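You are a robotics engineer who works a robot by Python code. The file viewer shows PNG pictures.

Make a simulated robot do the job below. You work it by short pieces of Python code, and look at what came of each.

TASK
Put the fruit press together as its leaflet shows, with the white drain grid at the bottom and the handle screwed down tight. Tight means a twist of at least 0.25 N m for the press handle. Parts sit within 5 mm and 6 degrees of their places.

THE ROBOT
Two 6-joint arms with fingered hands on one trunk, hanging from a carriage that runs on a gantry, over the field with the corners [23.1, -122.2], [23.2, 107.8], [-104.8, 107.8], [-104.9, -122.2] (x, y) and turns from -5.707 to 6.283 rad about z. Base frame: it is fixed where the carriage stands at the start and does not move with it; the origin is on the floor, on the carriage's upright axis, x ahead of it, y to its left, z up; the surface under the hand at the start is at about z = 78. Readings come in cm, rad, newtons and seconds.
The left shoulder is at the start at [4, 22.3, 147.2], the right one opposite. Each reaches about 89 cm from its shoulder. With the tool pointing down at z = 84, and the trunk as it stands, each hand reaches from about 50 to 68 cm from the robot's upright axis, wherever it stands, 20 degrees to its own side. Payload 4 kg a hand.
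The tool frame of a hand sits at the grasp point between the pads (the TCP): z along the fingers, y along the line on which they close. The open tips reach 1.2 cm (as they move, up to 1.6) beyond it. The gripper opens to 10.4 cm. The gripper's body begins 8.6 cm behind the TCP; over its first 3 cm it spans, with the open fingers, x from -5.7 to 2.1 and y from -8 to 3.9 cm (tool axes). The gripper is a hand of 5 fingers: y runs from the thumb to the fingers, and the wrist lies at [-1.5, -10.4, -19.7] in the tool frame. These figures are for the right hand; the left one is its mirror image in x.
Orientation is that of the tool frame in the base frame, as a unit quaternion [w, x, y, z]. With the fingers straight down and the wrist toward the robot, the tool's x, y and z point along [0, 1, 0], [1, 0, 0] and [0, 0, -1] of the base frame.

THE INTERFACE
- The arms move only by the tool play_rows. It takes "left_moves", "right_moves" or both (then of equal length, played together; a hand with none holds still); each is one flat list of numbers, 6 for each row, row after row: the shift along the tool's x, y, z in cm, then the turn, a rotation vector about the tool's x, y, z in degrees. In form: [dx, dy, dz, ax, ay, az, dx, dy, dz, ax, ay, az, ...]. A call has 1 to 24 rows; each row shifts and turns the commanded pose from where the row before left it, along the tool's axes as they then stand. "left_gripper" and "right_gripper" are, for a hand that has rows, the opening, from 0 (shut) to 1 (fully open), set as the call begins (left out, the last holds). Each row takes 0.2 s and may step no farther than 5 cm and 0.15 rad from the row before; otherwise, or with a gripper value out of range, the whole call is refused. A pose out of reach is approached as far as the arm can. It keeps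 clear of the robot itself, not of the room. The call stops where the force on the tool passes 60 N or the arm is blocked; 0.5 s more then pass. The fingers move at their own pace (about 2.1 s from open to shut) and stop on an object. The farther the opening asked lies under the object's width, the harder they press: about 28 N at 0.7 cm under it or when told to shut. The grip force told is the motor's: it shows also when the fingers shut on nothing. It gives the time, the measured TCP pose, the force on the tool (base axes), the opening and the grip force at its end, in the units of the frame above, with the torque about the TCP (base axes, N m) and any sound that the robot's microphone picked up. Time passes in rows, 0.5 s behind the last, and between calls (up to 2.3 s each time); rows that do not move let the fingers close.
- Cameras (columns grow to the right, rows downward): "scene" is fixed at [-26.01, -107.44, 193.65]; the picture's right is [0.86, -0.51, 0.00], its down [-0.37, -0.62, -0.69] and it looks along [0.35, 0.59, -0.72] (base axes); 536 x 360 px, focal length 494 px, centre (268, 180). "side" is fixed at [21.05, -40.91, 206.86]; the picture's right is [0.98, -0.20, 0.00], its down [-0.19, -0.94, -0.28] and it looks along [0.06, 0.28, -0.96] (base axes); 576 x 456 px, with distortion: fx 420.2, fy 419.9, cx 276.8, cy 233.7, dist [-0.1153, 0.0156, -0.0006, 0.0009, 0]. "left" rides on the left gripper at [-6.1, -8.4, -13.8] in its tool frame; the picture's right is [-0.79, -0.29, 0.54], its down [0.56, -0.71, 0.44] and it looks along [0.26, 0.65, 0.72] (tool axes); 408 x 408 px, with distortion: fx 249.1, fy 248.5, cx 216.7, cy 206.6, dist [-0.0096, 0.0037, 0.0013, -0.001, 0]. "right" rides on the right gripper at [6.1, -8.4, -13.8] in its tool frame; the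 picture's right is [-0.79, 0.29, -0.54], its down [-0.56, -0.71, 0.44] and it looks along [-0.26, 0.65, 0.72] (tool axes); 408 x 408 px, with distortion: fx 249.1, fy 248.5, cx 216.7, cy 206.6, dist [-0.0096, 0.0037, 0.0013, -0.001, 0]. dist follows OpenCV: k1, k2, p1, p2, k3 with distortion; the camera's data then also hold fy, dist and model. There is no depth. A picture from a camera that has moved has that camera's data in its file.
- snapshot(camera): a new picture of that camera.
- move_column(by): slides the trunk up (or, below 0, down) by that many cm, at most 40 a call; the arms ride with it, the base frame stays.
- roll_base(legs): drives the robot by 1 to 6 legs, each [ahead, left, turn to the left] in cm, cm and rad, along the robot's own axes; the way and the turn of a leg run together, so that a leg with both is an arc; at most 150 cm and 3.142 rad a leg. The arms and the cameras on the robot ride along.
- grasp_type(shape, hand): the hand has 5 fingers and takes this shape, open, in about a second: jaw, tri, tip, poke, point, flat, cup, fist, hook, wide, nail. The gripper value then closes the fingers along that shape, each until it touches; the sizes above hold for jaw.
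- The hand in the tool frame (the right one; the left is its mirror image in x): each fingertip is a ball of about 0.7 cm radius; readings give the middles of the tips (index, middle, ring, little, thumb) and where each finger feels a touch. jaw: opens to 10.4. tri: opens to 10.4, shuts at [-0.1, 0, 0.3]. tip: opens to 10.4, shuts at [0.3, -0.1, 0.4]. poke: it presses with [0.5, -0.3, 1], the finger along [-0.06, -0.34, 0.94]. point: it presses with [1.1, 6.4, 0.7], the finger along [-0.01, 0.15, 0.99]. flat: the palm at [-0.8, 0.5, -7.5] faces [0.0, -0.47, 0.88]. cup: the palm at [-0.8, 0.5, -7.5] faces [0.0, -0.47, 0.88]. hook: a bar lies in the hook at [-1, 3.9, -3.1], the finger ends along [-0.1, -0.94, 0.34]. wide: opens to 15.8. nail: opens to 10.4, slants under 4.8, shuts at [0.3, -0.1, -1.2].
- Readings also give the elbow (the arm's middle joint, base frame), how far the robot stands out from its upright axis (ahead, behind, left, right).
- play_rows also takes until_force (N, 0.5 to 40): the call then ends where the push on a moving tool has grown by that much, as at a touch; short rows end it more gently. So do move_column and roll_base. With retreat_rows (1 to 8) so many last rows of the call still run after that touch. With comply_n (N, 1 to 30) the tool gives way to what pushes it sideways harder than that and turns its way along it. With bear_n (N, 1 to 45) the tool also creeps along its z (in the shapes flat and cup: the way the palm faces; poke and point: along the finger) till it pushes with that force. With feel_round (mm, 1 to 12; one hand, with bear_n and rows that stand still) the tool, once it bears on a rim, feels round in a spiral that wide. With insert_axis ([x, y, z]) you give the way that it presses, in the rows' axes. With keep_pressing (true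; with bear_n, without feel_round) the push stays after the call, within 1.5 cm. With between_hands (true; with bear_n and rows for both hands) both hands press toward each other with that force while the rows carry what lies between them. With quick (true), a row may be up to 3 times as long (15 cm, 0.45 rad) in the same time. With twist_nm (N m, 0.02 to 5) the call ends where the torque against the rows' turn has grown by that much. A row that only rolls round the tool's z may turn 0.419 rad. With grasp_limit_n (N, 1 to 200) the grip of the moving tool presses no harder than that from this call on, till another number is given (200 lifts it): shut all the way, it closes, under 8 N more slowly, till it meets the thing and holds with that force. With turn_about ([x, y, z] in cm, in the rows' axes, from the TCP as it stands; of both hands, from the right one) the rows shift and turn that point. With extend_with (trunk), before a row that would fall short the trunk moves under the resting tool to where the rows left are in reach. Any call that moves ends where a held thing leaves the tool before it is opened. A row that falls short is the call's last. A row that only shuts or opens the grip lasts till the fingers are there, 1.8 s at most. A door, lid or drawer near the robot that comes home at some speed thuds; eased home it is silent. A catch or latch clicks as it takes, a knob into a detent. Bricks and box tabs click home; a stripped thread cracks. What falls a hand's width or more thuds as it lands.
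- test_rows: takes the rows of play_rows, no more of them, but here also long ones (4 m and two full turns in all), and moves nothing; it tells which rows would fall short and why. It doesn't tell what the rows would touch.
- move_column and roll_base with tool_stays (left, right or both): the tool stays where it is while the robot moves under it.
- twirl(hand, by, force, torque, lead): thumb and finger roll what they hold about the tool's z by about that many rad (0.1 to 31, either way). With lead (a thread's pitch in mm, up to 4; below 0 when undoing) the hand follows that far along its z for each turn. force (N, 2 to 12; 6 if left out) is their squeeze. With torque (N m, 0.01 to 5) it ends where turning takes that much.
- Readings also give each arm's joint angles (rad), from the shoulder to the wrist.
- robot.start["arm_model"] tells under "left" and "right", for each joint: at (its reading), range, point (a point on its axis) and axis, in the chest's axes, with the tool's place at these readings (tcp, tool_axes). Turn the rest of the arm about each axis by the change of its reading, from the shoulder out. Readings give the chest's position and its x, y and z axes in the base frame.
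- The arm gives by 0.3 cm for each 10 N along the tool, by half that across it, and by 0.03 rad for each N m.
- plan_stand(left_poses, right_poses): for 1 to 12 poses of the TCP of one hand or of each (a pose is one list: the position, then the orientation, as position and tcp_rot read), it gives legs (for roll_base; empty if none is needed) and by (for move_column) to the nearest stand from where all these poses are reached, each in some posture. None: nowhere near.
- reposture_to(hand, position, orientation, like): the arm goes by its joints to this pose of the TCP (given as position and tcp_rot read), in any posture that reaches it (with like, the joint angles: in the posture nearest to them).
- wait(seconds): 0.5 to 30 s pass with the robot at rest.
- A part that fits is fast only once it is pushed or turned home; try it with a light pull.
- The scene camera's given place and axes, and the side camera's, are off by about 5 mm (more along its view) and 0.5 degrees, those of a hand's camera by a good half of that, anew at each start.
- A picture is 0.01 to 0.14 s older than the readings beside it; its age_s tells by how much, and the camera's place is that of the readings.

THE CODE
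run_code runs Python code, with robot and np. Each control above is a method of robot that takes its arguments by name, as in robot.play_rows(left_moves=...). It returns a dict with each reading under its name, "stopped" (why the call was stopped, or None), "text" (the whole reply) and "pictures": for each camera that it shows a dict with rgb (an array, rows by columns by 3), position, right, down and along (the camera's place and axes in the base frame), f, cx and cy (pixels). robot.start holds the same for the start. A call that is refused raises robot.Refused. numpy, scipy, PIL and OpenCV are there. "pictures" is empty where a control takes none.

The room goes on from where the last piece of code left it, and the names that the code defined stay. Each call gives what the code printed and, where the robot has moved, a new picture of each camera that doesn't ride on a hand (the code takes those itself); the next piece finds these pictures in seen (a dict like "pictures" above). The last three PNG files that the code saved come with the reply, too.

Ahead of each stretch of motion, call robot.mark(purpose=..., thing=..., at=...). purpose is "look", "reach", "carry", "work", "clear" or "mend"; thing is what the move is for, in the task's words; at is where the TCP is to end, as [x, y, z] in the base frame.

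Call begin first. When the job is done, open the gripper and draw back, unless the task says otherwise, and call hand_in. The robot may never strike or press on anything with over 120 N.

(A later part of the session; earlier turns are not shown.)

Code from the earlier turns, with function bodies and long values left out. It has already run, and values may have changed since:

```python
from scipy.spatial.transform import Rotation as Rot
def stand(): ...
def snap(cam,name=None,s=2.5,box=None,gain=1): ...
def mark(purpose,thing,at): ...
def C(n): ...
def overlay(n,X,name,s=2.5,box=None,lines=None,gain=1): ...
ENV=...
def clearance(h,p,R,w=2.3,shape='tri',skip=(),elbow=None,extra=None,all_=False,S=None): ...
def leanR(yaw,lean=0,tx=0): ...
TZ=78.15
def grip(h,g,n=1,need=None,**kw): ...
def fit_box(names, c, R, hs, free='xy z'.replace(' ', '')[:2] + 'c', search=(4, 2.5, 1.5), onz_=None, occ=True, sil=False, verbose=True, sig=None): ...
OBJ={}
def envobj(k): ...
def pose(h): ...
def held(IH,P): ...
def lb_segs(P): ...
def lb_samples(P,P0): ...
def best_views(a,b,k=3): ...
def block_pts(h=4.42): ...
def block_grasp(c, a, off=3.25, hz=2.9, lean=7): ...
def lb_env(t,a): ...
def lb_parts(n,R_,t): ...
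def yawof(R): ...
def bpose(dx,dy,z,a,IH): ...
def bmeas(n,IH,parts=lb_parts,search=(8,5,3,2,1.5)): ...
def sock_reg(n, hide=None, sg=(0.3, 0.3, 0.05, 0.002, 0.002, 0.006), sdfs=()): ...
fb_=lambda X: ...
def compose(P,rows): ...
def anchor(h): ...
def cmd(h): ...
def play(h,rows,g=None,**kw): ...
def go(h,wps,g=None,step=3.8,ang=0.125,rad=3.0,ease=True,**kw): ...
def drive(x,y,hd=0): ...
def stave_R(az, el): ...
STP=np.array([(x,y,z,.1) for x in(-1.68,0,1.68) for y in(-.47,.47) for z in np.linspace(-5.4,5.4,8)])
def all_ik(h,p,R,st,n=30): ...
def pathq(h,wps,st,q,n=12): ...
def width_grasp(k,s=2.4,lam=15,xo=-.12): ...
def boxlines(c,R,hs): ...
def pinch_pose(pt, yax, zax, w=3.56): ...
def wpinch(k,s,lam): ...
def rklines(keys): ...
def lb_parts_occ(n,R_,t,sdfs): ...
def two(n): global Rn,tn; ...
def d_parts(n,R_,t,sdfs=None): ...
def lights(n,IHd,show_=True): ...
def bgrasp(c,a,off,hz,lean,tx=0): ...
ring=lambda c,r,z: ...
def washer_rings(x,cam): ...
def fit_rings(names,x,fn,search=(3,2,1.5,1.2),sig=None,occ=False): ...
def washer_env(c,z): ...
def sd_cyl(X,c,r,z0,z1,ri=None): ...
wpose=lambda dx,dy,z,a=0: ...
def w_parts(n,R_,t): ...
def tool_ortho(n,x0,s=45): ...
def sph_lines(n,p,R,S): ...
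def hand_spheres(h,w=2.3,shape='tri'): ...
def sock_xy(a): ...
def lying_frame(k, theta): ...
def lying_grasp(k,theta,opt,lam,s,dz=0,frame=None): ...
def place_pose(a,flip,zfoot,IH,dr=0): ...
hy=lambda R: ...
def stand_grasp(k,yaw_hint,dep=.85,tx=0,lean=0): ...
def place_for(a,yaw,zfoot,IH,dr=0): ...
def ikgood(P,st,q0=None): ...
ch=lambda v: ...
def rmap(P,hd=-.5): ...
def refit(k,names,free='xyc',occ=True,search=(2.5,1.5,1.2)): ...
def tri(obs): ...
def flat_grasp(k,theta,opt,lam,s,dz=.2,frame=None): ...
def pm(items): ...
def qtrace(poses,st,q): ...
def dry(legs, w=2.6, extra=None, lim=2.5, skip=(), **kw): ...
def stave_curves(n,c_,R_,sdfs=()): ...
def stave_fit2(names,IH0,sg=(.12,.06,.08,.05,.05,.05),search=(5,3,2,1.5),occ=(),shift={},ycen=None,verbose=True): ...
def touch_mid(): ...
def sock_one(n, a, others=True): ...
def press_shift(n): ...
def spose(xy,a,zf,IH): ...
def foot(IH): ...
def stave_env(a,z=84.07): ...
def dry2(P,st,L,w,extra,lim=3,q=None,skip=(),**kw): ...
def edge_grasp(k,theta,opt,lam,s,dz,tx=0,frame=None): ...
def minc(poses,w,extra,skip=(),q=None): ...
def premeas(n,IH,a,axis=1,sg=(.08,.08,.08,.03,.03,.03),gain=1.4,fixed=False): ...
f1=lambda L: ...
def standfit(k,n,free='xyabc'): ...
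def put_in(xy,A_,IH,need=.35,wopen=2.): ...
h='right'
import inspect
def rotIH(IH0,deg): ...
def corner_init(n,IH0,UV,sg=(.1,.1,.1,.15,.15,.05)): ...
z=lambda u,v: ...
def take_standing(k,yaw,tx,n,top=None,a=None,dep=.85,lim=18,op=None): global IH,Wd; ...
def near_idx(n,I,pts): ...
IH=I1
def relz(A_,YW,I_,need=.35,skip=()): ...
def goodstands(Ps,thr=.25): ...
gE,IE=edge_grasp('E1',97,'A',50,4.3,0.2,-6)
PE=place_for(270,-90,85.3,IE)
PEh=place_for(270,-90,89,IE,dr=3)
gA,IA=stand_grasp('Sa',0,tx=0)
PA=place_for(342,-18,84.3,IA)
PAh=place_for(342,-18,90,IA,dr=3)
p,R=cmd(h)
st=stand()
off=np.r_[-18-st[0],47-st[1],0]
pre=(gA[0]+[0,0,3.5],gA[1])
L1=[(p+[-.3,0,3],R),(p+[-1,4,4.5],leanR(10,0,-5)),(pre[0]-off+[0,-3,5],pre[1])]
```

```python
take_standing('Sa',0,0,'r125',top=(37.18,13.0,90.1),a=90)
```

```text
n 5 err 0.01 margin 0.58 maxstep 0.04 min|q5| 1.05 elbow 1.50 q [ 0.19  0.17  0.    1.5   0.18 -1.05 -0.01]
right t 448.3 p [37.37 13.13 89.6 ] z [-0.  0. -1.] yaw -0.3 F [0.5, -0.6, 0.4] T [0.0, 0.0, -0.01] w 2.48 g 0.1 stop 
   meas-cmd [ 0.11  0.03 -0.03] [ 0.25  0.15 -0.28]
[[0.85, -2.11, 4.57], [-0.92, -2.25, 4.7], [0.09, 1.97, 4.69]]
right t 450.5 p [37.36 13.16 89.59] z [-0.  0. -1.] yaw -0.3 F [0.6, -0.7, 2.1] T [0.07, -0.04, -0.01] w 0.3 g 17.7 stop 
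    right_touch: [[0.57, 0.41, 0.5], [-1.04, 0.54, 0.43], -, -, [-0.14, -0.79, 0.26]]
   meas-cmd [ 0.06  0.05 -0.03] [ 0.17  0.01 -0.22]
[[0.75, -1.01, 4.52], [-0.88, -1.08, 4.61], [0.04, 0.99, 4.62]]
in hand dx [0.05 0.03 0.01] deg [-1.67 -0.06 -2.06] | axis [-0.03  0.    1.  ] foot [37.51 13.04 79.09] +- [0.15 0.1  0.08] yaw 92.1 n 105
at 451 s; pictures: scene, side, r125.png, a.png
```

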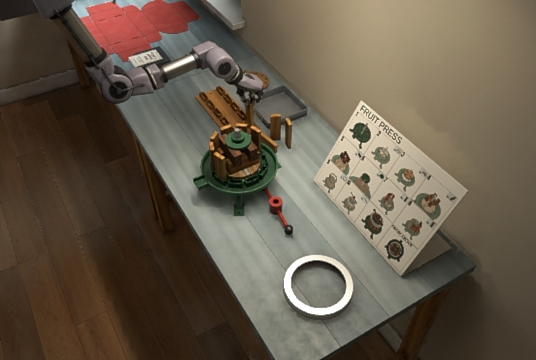

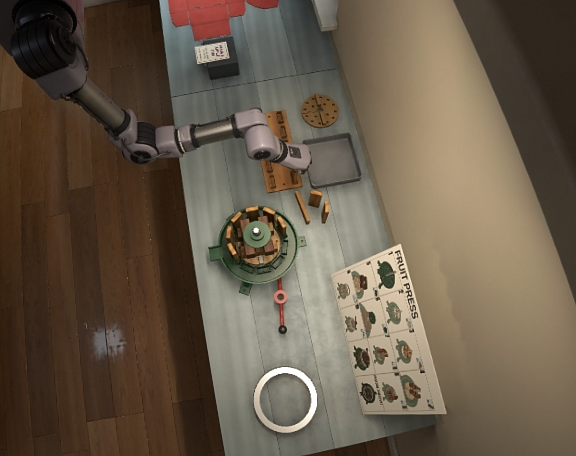

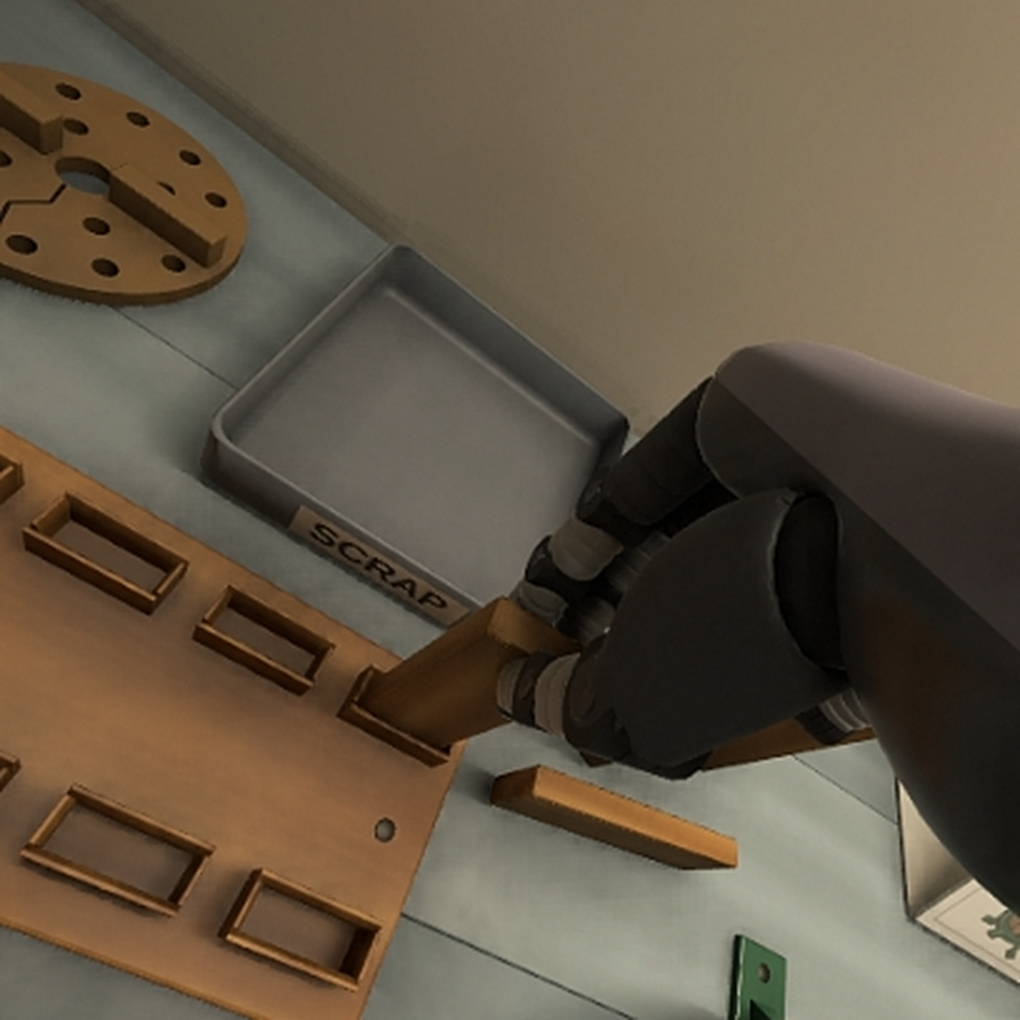

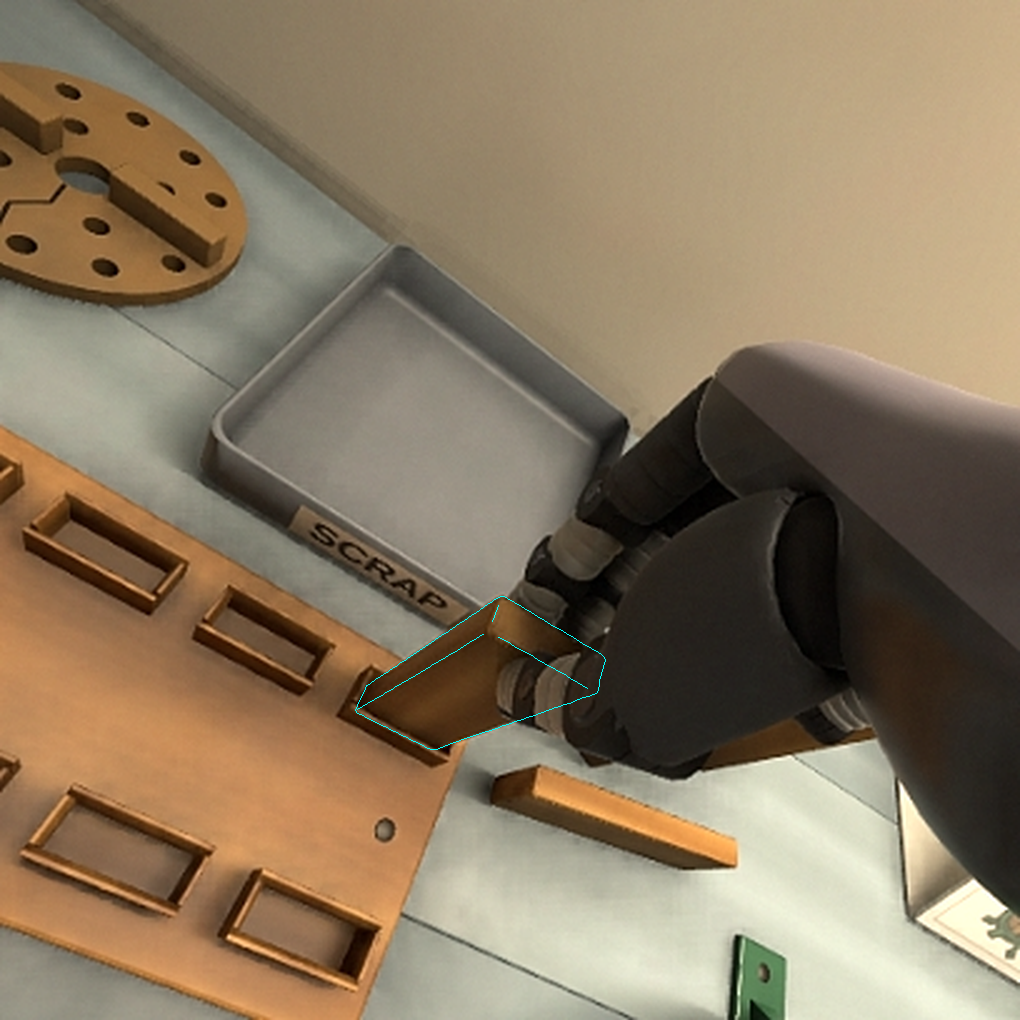

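```python
A_,YW=342,-18
p,R=cmd(h);ex=held(IH,STP)
P1=place_for(A_,YW,89,IH,dr=3.5);P2=place_for(A_,YW,87.3,IH,dr=.2)
print(P1[0],P2[0],hy(P2[1]))
L1=[(p+[0,0,3.2],R),(np.array([35.5,6,100.]),leanR(-5,0,0)),(np.array([34.5,-6,100.5]),leanR(-12,0,0)),P1,P2]
dry([L1],w=.6,extra=ex,lim=3,step=2)
print(ikgood(place_for(A_,YW,85,IH),stand()))
```

```text
[ 32.61 -11.74  99.5 ] [ 29.48 -10.72  97.8 ] -20.366095043209043
19 rows clear {'table': (2.02, 'sph81', 'row0'), 'rack': (1.22, 'sph81', 'row0'), 'rackE': (-0.18, 'sph81', 'row0'), 'E1': (2.84, 'sph41', 'row2'), 's18': (1.23, 'sph81', 'row18'), 'rim': (2.66, 'sph73', 'row16'), 'sockets': (1.0, 'sph41', 'row18'), 'plateA': (1.15, 'sph65', 'row18'), 'LS': (1.45, 'sph49', 'row18'), 'DE': (2.72, 'sph51', 'row18'), 'washer': (2.97, 'sph20', 'row18')}
   e 0.00 margin 0.58 q1 0.18..0.86 q3 1.53..1.76 q5 -1.28..-0.99 dj 0.07
(np.float64(0.5409648144104806), array([-0.03,  0.81,  0.  ,  1.56,  0.57, -0.96,  0.43]))
at 451 s; pictures: none, as the robot has not moved
```

```python
L1[0]=(p+[0,0,5],R)
dry([L1],w=.6,extra=ex,lim=1.2,step=1)
mark('carry','stave',place_for(A_,YW,84.3,IH)[0])
go(h,L1,rad=2,step=3.,ang=.1)
IHb=IH
IH,xy=premeas('r126',IH,A_,axis=1,fixed=True)
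overlay('r126',None,'b.png',7,(110,220,250,340),[],2.0)
```

```text
37 rows clear {'rack': (0.69, 'sph81', 'row0'), 'rackE': (-0.71, 'sph81', 'row0'), 'sockets': (1.0, 'sph41', 'row36'), 'plateA': (1.15, 'sph65', 'row36')}
   e 0.01 margin 0.58 q1 0.18..0.86 q3 1.52..1.76 q5 -1.28..-0.99 dj 0.04
n 14 err 0.00 margin 0.58 maxstep 0.08 min|q5| 0.99 elbow 1.54 q [-0.04  0.86  0.    1.61  0.6  -0.99  0.46]
right t 453.8 p [ 29.31 -10.67  97.87] z [-0.02  0.01 -1.  ] yaw -20.3 F [0.4, 0.0, -0.4] T [-0.03, 0.02, 0.0] w 0.29 g 18.5 stop 
    right_touch: [[0.6, 0.51, 0.58], [-1.02, 0.49, 0.41], -, -, [0.0, -0.62, 0.34]]
   meas-cmd [-0.16  0.05  0.07] [-0.12 -0.13  0.03]
in hand dx [0.02 0.06 0.01] deg [ 2.23 -1.27  1.43] | axis [0.04 0.01 1.  ] foot [ 28.76 -10.82  87.38] +- [0.02 0.03 0.07] yaw 70.7 n 330
shift [ 0.15  0.   -0.04] deg [ 0.02  0.01 -0.17] n 113
socket [ 29.26 -10.71] [ 0.15  0.   -0.04] foot-socket radial, tangential [-0.44 -0.26]
at 454 s; pictures: scene, side, r126.png, a.png, b.png
```

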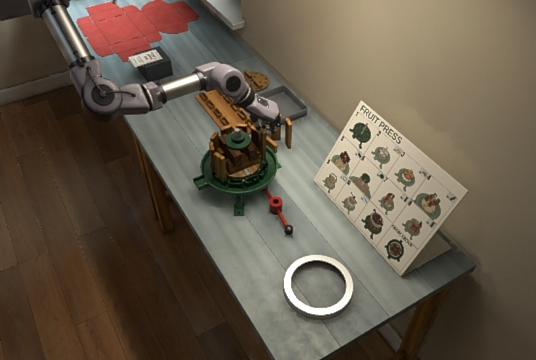

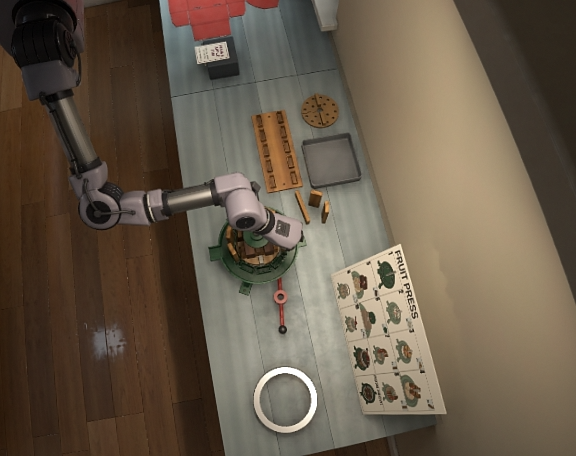

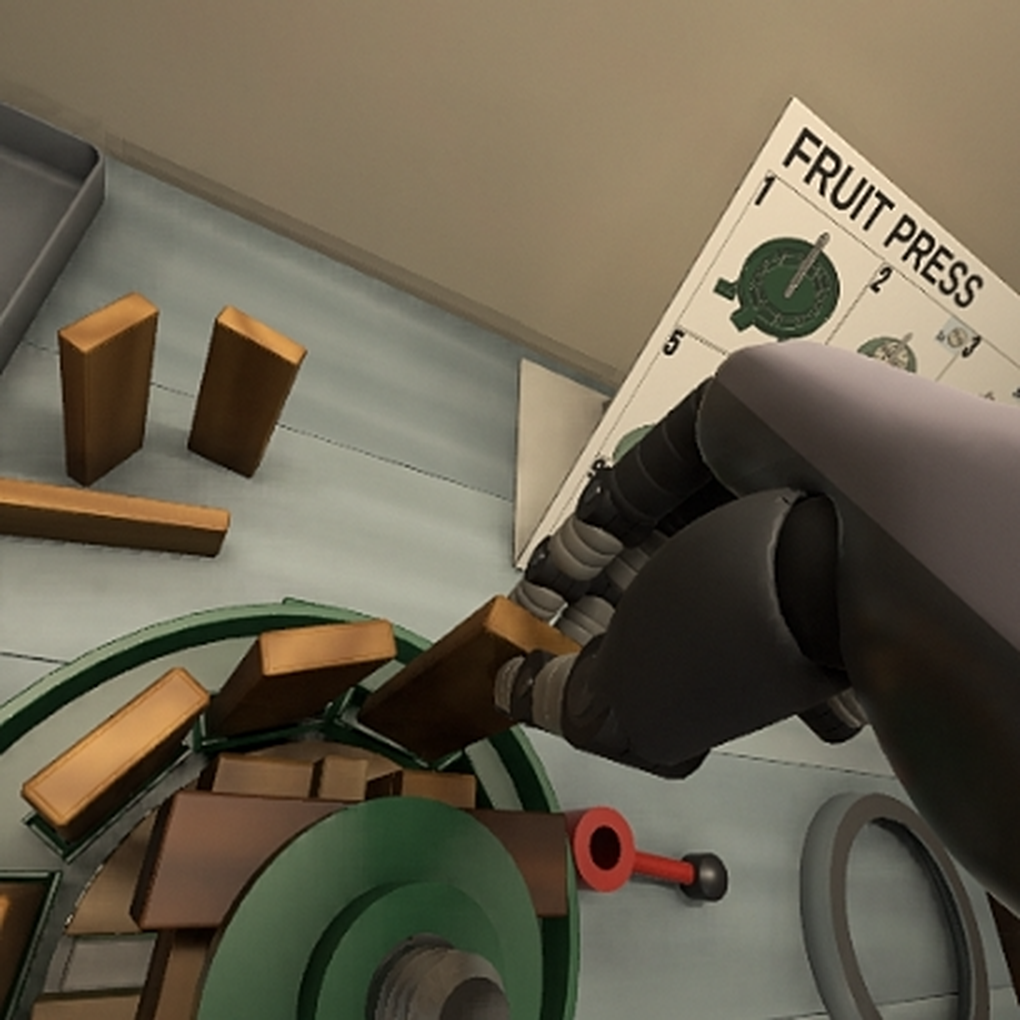

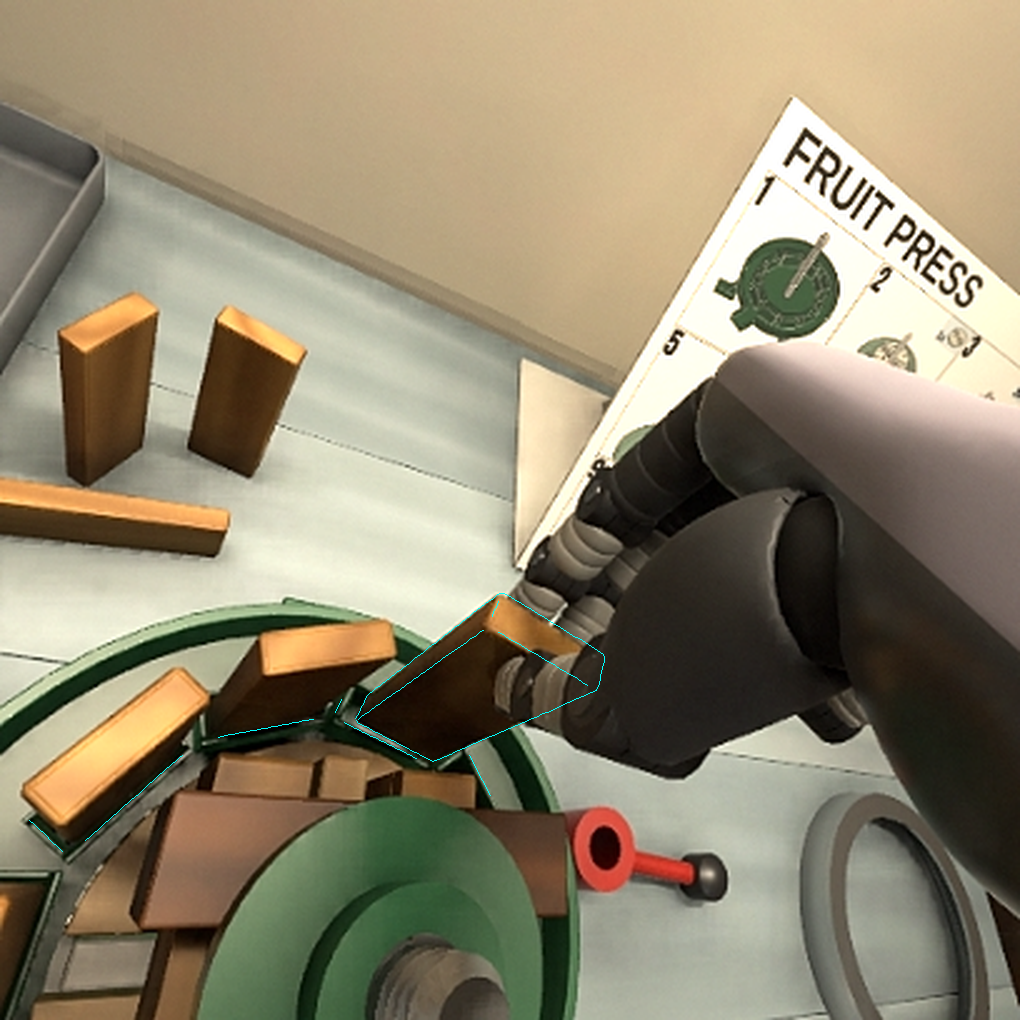

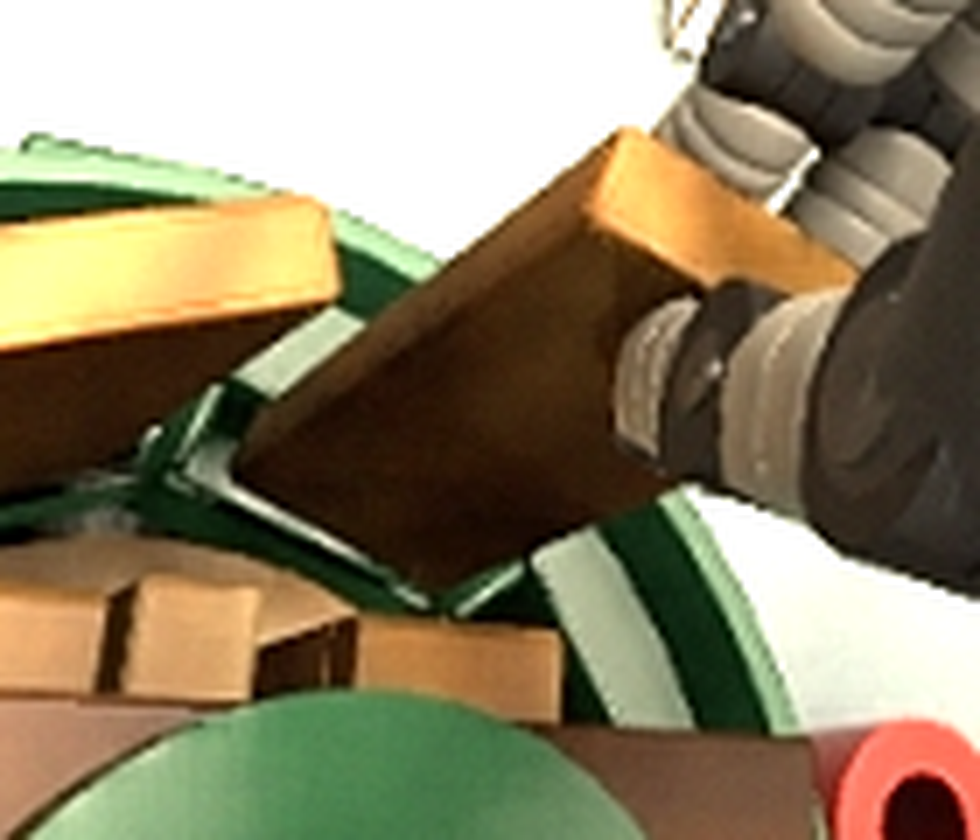

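```python
ft,r=put_in(xy*.7+sock_xy(A_)*.3,A_,IH)
snap('right','r127')
```

```text
release at foot z 83.9 clearance 0.82 {'DE': (0.82, 21), 'washer': (0.99, 21)}
n 10 err 0.00 margin 0.90 maxstep 0.05 min|q5| 0.87 elbow 1.54 q [-0.06  0.81  0.    1.54  0.59 -0.87  0.4 ]
right t 456.6 p [ 29.35 -10.57  94.64] z [ 0.01  0.02 -1.  ] yaw -19.4 F [0.0, -0.3, 1.1] T [-0.01, -0.01, 0.03] w 0.41 g 18.3 stop stopped in row 10 (right hand): the force on the tool changed by as mu
    right_touch: [[0.52, 0.42, 0.47], [-1.03, 0.37, 0.24], -, -, [0.06, -0.86, 0.24]]
foot [ 29.18 -10.61  84.13] err [-0.04  0.1 ] yaw 71.6 [ 0.01 -0.    1.  ]
at 457 s; pictures: scene, side, r127.png
```

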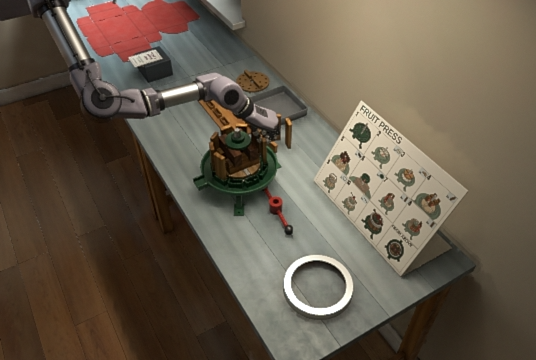

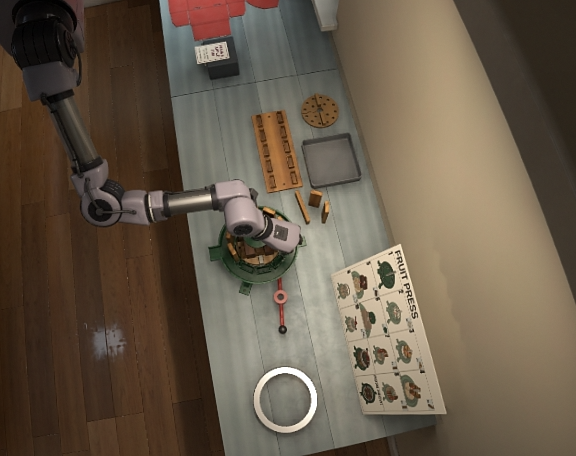

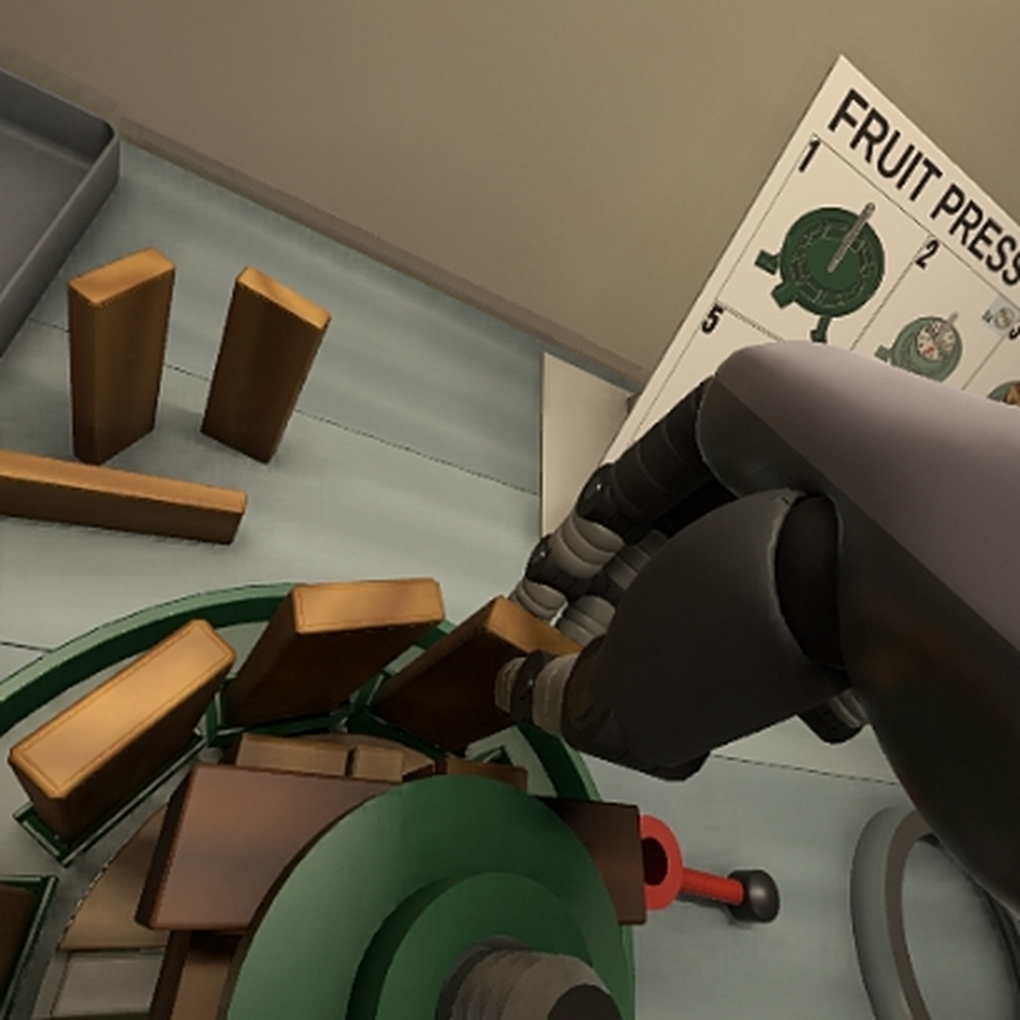

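```python
p,R=pose(h)
mark('clear','stave',p+[0,0,4])
grip(h,.185,1)
ENV['s342']=stave_env(342)
print(OBJ['E1'])
for k,ns in [('E1',['r124','r125','r126','r127']),('Sd',['r126','r127','r116']),('Se',['r126','r127','r116'])]:
    c,R_,hs=OBJ[k];print(k,c,yawof(R_))
    f=fit_box(ns,c,R_,hs-.02,free='xyc',search=(4,2.5,1.5),occ=False,sig=[.3,.3,.08]);OBJ[k+'n']=(f[0],f[1],hs)
overlay('r124',None,'a.png',2.5,None,boxlines(*OBJ['E1n']),1.4)
overlay('r126',None,'b.png',2.5,None,boxlines(*OBJ['E1n'])+boxlines(*OBJ['Sdn'])+boxlines(*OBJ['Sen']),1.4)
```

```text
right t 458.1 p [ 29.33 -10.54  94.6 ] z [ 0.01  0.02 -1.  ] yaw -19.4 F [-0.2, -0.5, -0.6] T [0.02, 0.02, 0.0] w 1.94 g 0.1 stop 
   meas-cmd [-0.02  0.03 -0.03] [ 0.03 -0.   -0.01]
(array([37.64,  2.32, 79.95]), array([[-0.12, -0.99,  0.  ],
       [ 0.99, -0.12,  0.  ],
       [ 0.  ,  0.  ,  1.  ]]), array([5.5 , 0.58, 1.8 ]))
E1 [37.64  2.32 79.95] 97.03042374646346
c [37.75  2.45 79.95] yaw 97.8 size [10.96  1.12  3.56] n 301 med 0.39
Sd [41.67  3.02 83.65] -24.662493529175116
c [41.83  3.1  83.65] yaw -24.3 size [ 3.56  1.12 10.96] n 384 med 0.39
Se [43.76 -1.93 83.65] 79.00628400804823
c [43.85 -1.93 83.65] yaw 82.2 size [ 3.56  1.12 10.96] n 358 med 0.38
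at 458 s; pictures: scene, side, a.png, b.png
```

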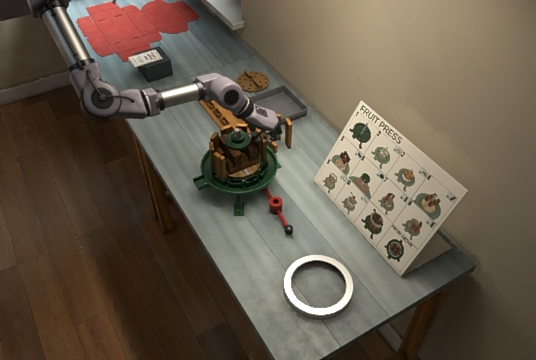

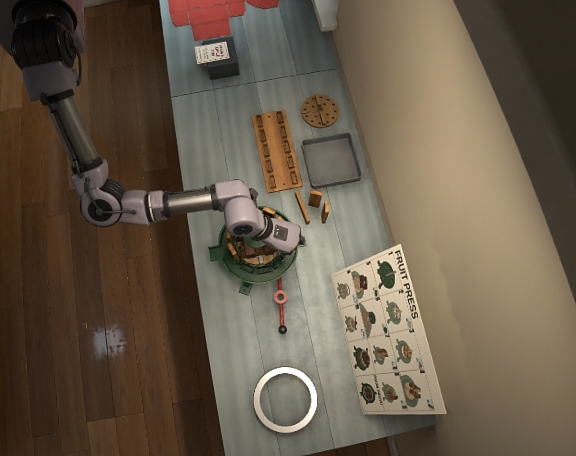

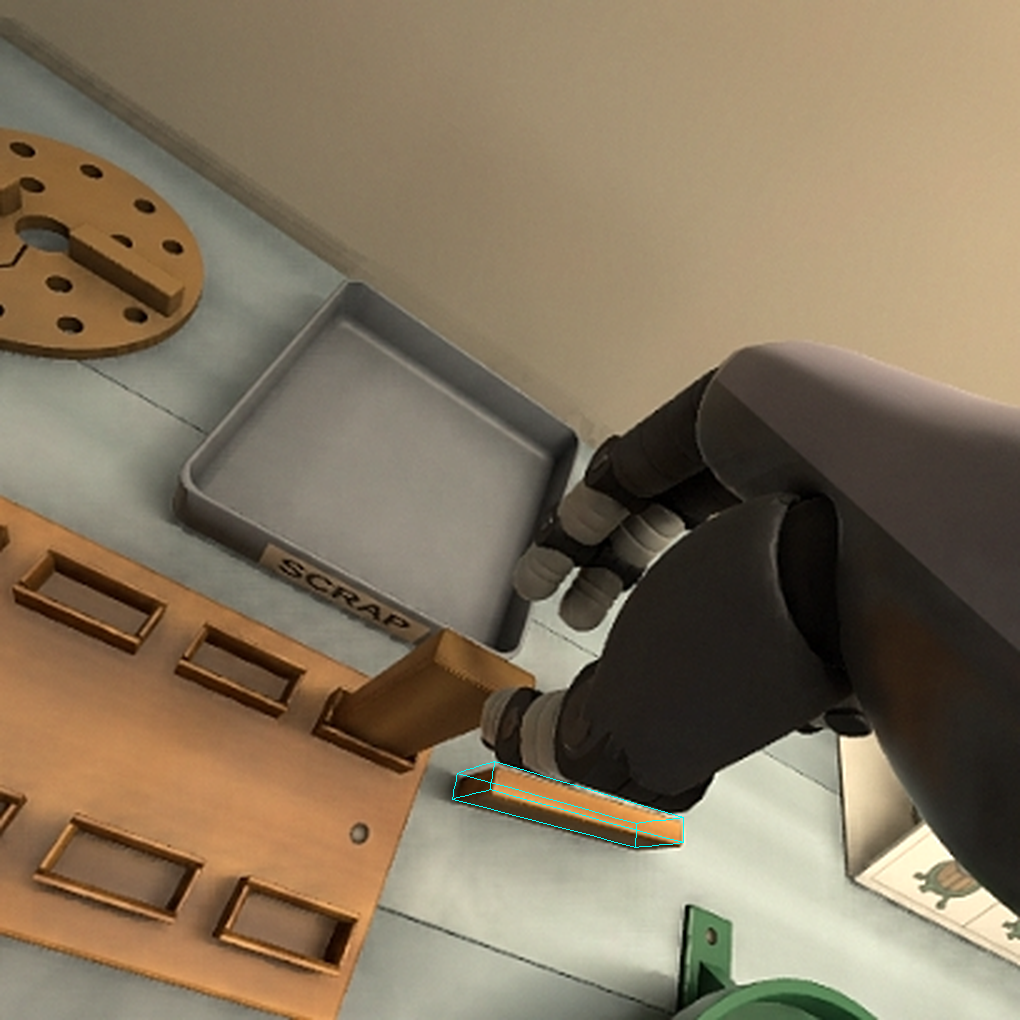

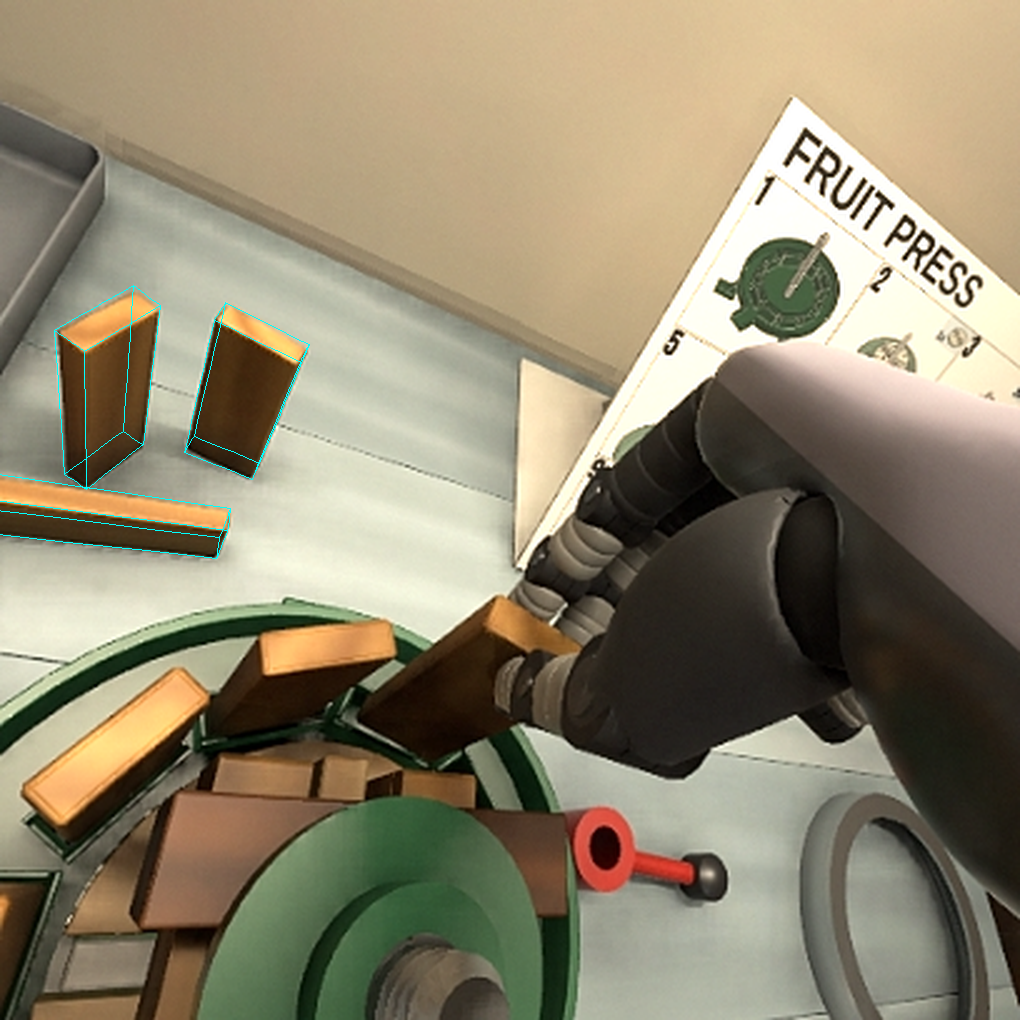

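```python
for k in('E1','Sd','Se'): OBJ[k]=OBJ.pop(k+'n');envobj(k)
def T_(*a): return tri([(C(n),np.array(u)/2.5-.5) for n,u in a])
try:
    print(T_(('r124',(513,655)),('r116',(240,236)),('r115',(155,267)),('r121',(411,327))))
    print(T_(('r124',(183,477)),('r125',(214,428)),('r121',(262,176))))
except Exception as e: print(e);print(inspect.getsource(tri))
Lb=boxlines(np.array([50.8,16.5,TZ+1.7]),np.eye(3),np.array([8.7,8.7,1.7]))
overlay('r124',None,'a.png',2.5,None,Lb,1.4);overlay('r116',None,'b.png',2.5,None,Lb,1.4)
```

```text
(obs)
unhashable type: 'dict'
at 458 s; pictures: a.png, b.png
```

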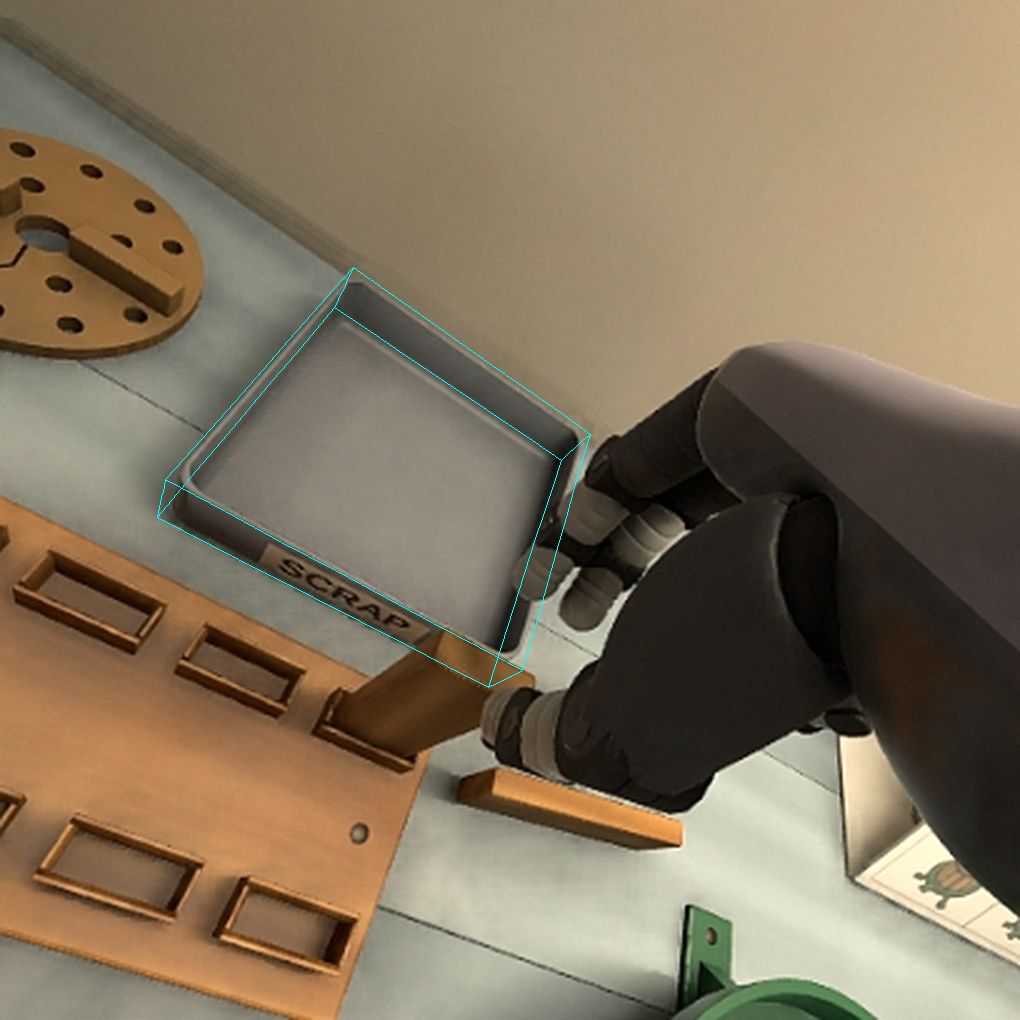

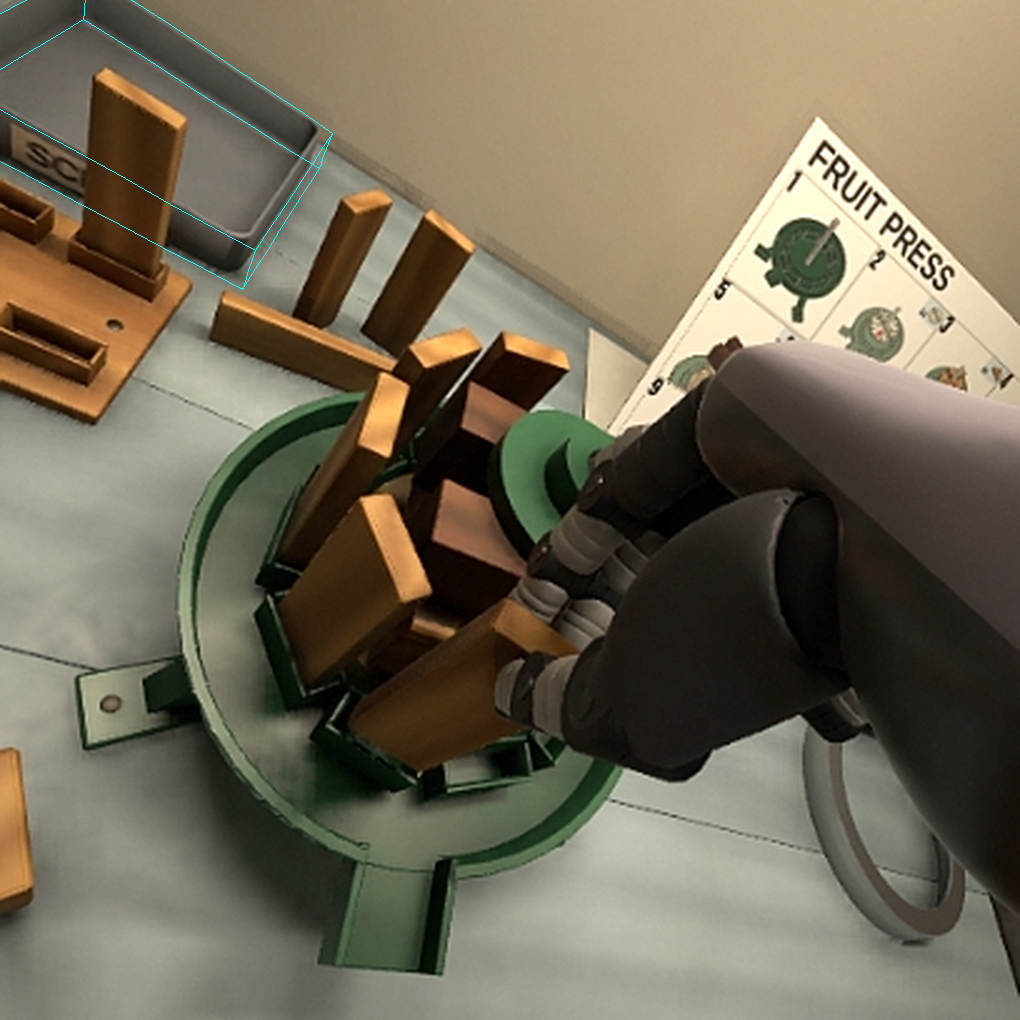

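```python
gE,IE=edge_grasp('E1',97.8,'A',50,4.3,0.2,-6)
print(gE[0],gE[1][:,2],clearance(h,*gE,w=2.5,skip=('E1',),all_=1.5))
p,R=cmd(h)
pre=(gE[0]+[-.2,1.5,3.8],gE[1]);pre2=(gE[0]+[-1,3.5,8],gE[1])
Rm=Rot.from_matrix(R);Rg=Rot.from_matrix(gE[1])
def sl(Ra,Rb,s): return Ra@Rot.from_rotvec(Rot.from_matrix(Ra.T@Rb).as_rotvec()*s).as_matrix()
L1=[(p+[0,0,4],R),(np.array([32.,-2,99.5]),sl(R,gE[1],.3)),(np.array([35.,9,94]),sl(R,gE[1],.85)),pre2,pre]
dry([L1,[gE]],w=2.5,lim=2.,step=2)
```

```text
[37.16  7.04 80.36] [ 0.21 -0.74 -0.64] {'table': (0.75, 0), 'rack': (0.78, 1), 'scrap': (0.42, 2)}
20 rows clear {'DE': (1.2, 'sph20', 'row0'), 'washer': (1.1, 'sph21', 'row0'), 's18': (1.88, 'sph20', 'row0'), 's342': (0.38, 'sph20', 'row0'), 'E1': (1.63, 'sph20', 'row19')}
   e 0.00 margin 0.39 q1 -0.01..0.88 q3 1.02..1.79 q5 -1.15..-0.46 dj 0.13
4 rows clear {'E1': (0.47, 'sph20', 'row1'), 'rack': (0.78, 'sph1', 'row3'), 'rackE': (1.65, 'sph1', 'row2'), 'scrap': (0.42, 'sph2', 'row3'), 'table': (0.75, 'sph0', 'row3'), 'Sd': (1.69, 'sph4', 'row3'), 'rackW': (1.96, 'sph23', 'row3')}
   e 0.00 margin 0.47 q1 0.07..0.12 q3 0.78..0.97 q5 -0.45..-0.40 dj 0.15
at 458 s; pictures: none, as the robot has not moved
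```

```python
mark('reach','stave',gE[0])
go(h,L1,rad=2,step=3.4,ang=.11)
snap('right','r128')
c,R_,hs=OBJ['E1'];f=fit_box(['r128'],c,R_,hs-.03,free='xyc',search=(4,2.5,1.5),occ=True,sig=[.3,.3,.05])
overlay('r128',None,'a.png',2.5,None,boxlines(*f)+Lb,1.4)
```

```text
n 14 err 0.01 margin 0.39 maxstep 0.21 min|q5| 0.46 elbow 1.02 q [ 0.12  0.06  0.    1.02 -1.27 -0.46  0.52]
right t 462.0 p [36.84  8.49 84.07] z [ 0.21 -0.74 -0.64] yaw 12.6 F [0.0, -0.4, 0.0] T [0.02, -0.04, 0.06] w 1.95 g 0.1 stop 
   meas-cmd [-0.12 -0.05 -0.09] [ 0.06 -0.15  0.24]
c [37.33  2.77 79.95] yaw 97.9 size [10.94  1.1   3.54] n 124 med 0.25
at 462 s; pictures: scene, side, r128.png, a.png
```

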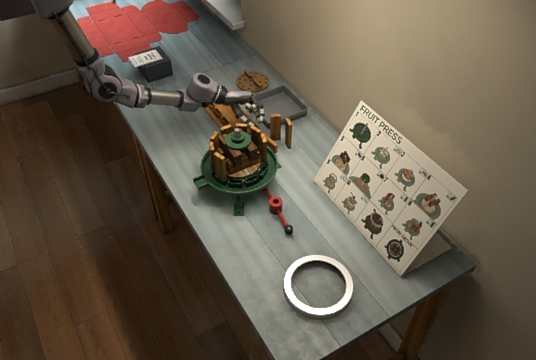

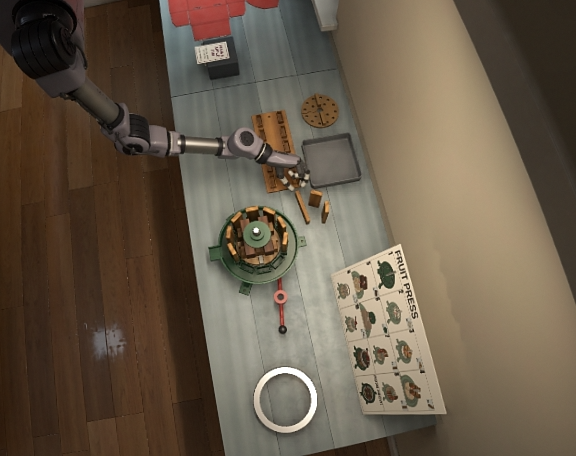

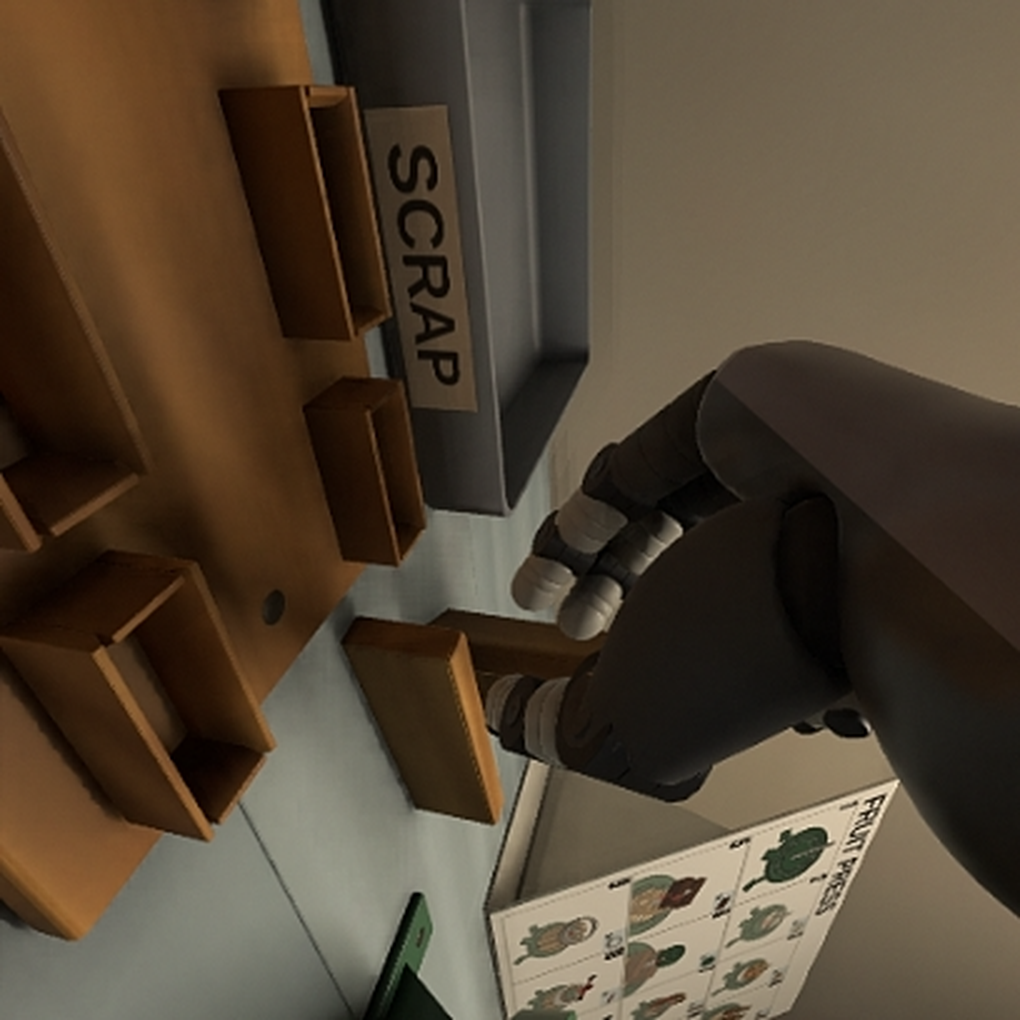

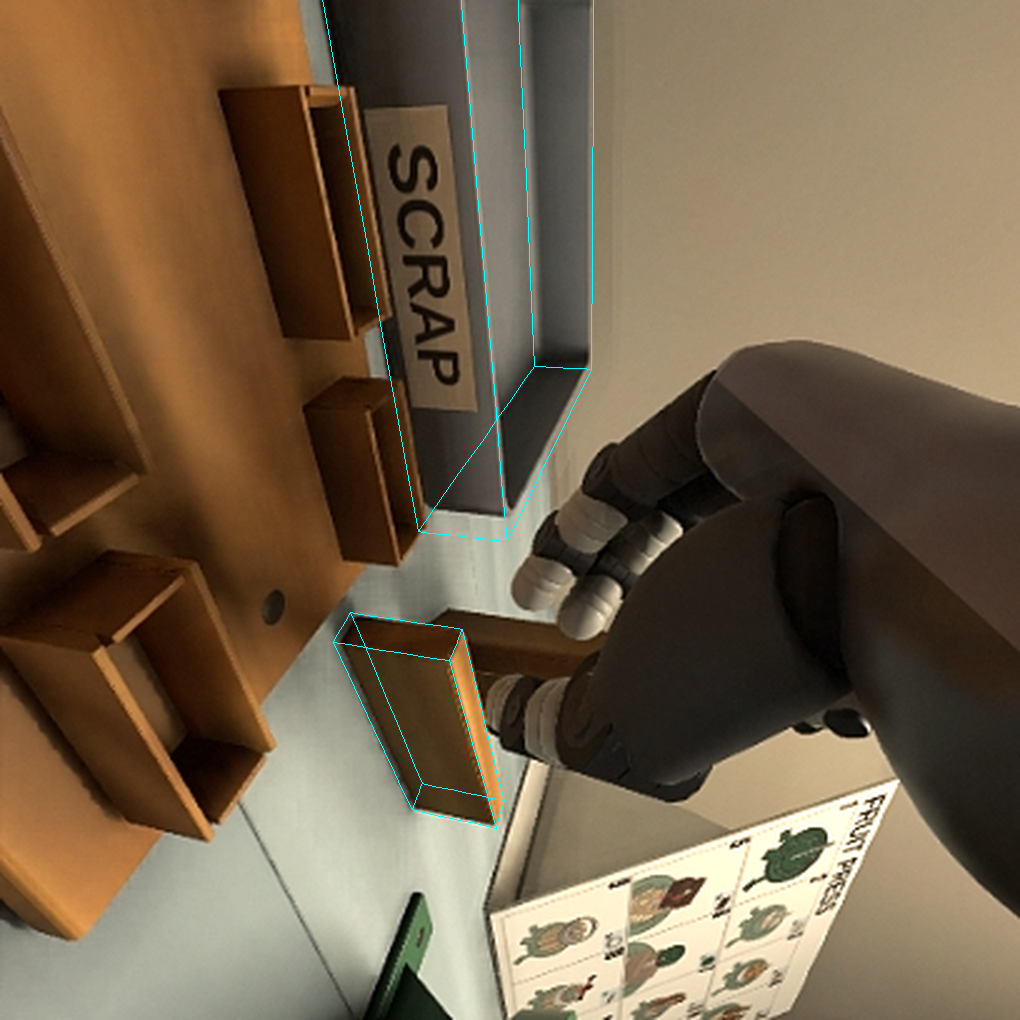

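```python
f=fit_box(['r128','r125','r124'],c,R_,hs-.03,free='xyzc',search=(4,2.5,1.5),occ=True,sig=[.3,.3,.2,.05])
f1=fit_box(['r128'],f[0],f[1],hs-.03,free='xyzc',search=(3,2,1.5),occ=True,sig=[.2,.2,.2,.03])
overlay('r128',None,'a.png',6,(110,220,250,350),boxlines(*f),1.6)
overlay('r128',None,'b.png',6,(110,220,250,350),boxlines(*f1),1.6)
print(hand_spheres(h,2.5)[20:27])
```

```text
c [37.85  2.12 79.69] yaw 97.3 size [10.94  1.1   3.54] n 259 med 0.33
c [37.88  2.07 79.67] yaw 97.2 size [10.94  1.1   3.54] n 134 med 0.25
[[  0.    -1.97   0.3    0.84]
 [  0.    -2.57  -1.3    0.95]
 [  0.    -3.38  -3.6    1.25]
 [  0.    -3.89  -6.     1.8 ]
 [  0.    -4.8   -8.8    2.1 ]
 [  0.1    1.    -9.6    2.  ]
 [  0.1   -1.5  -11.     2.  ]]
at 462 s; pictures: a.png, b.png
```

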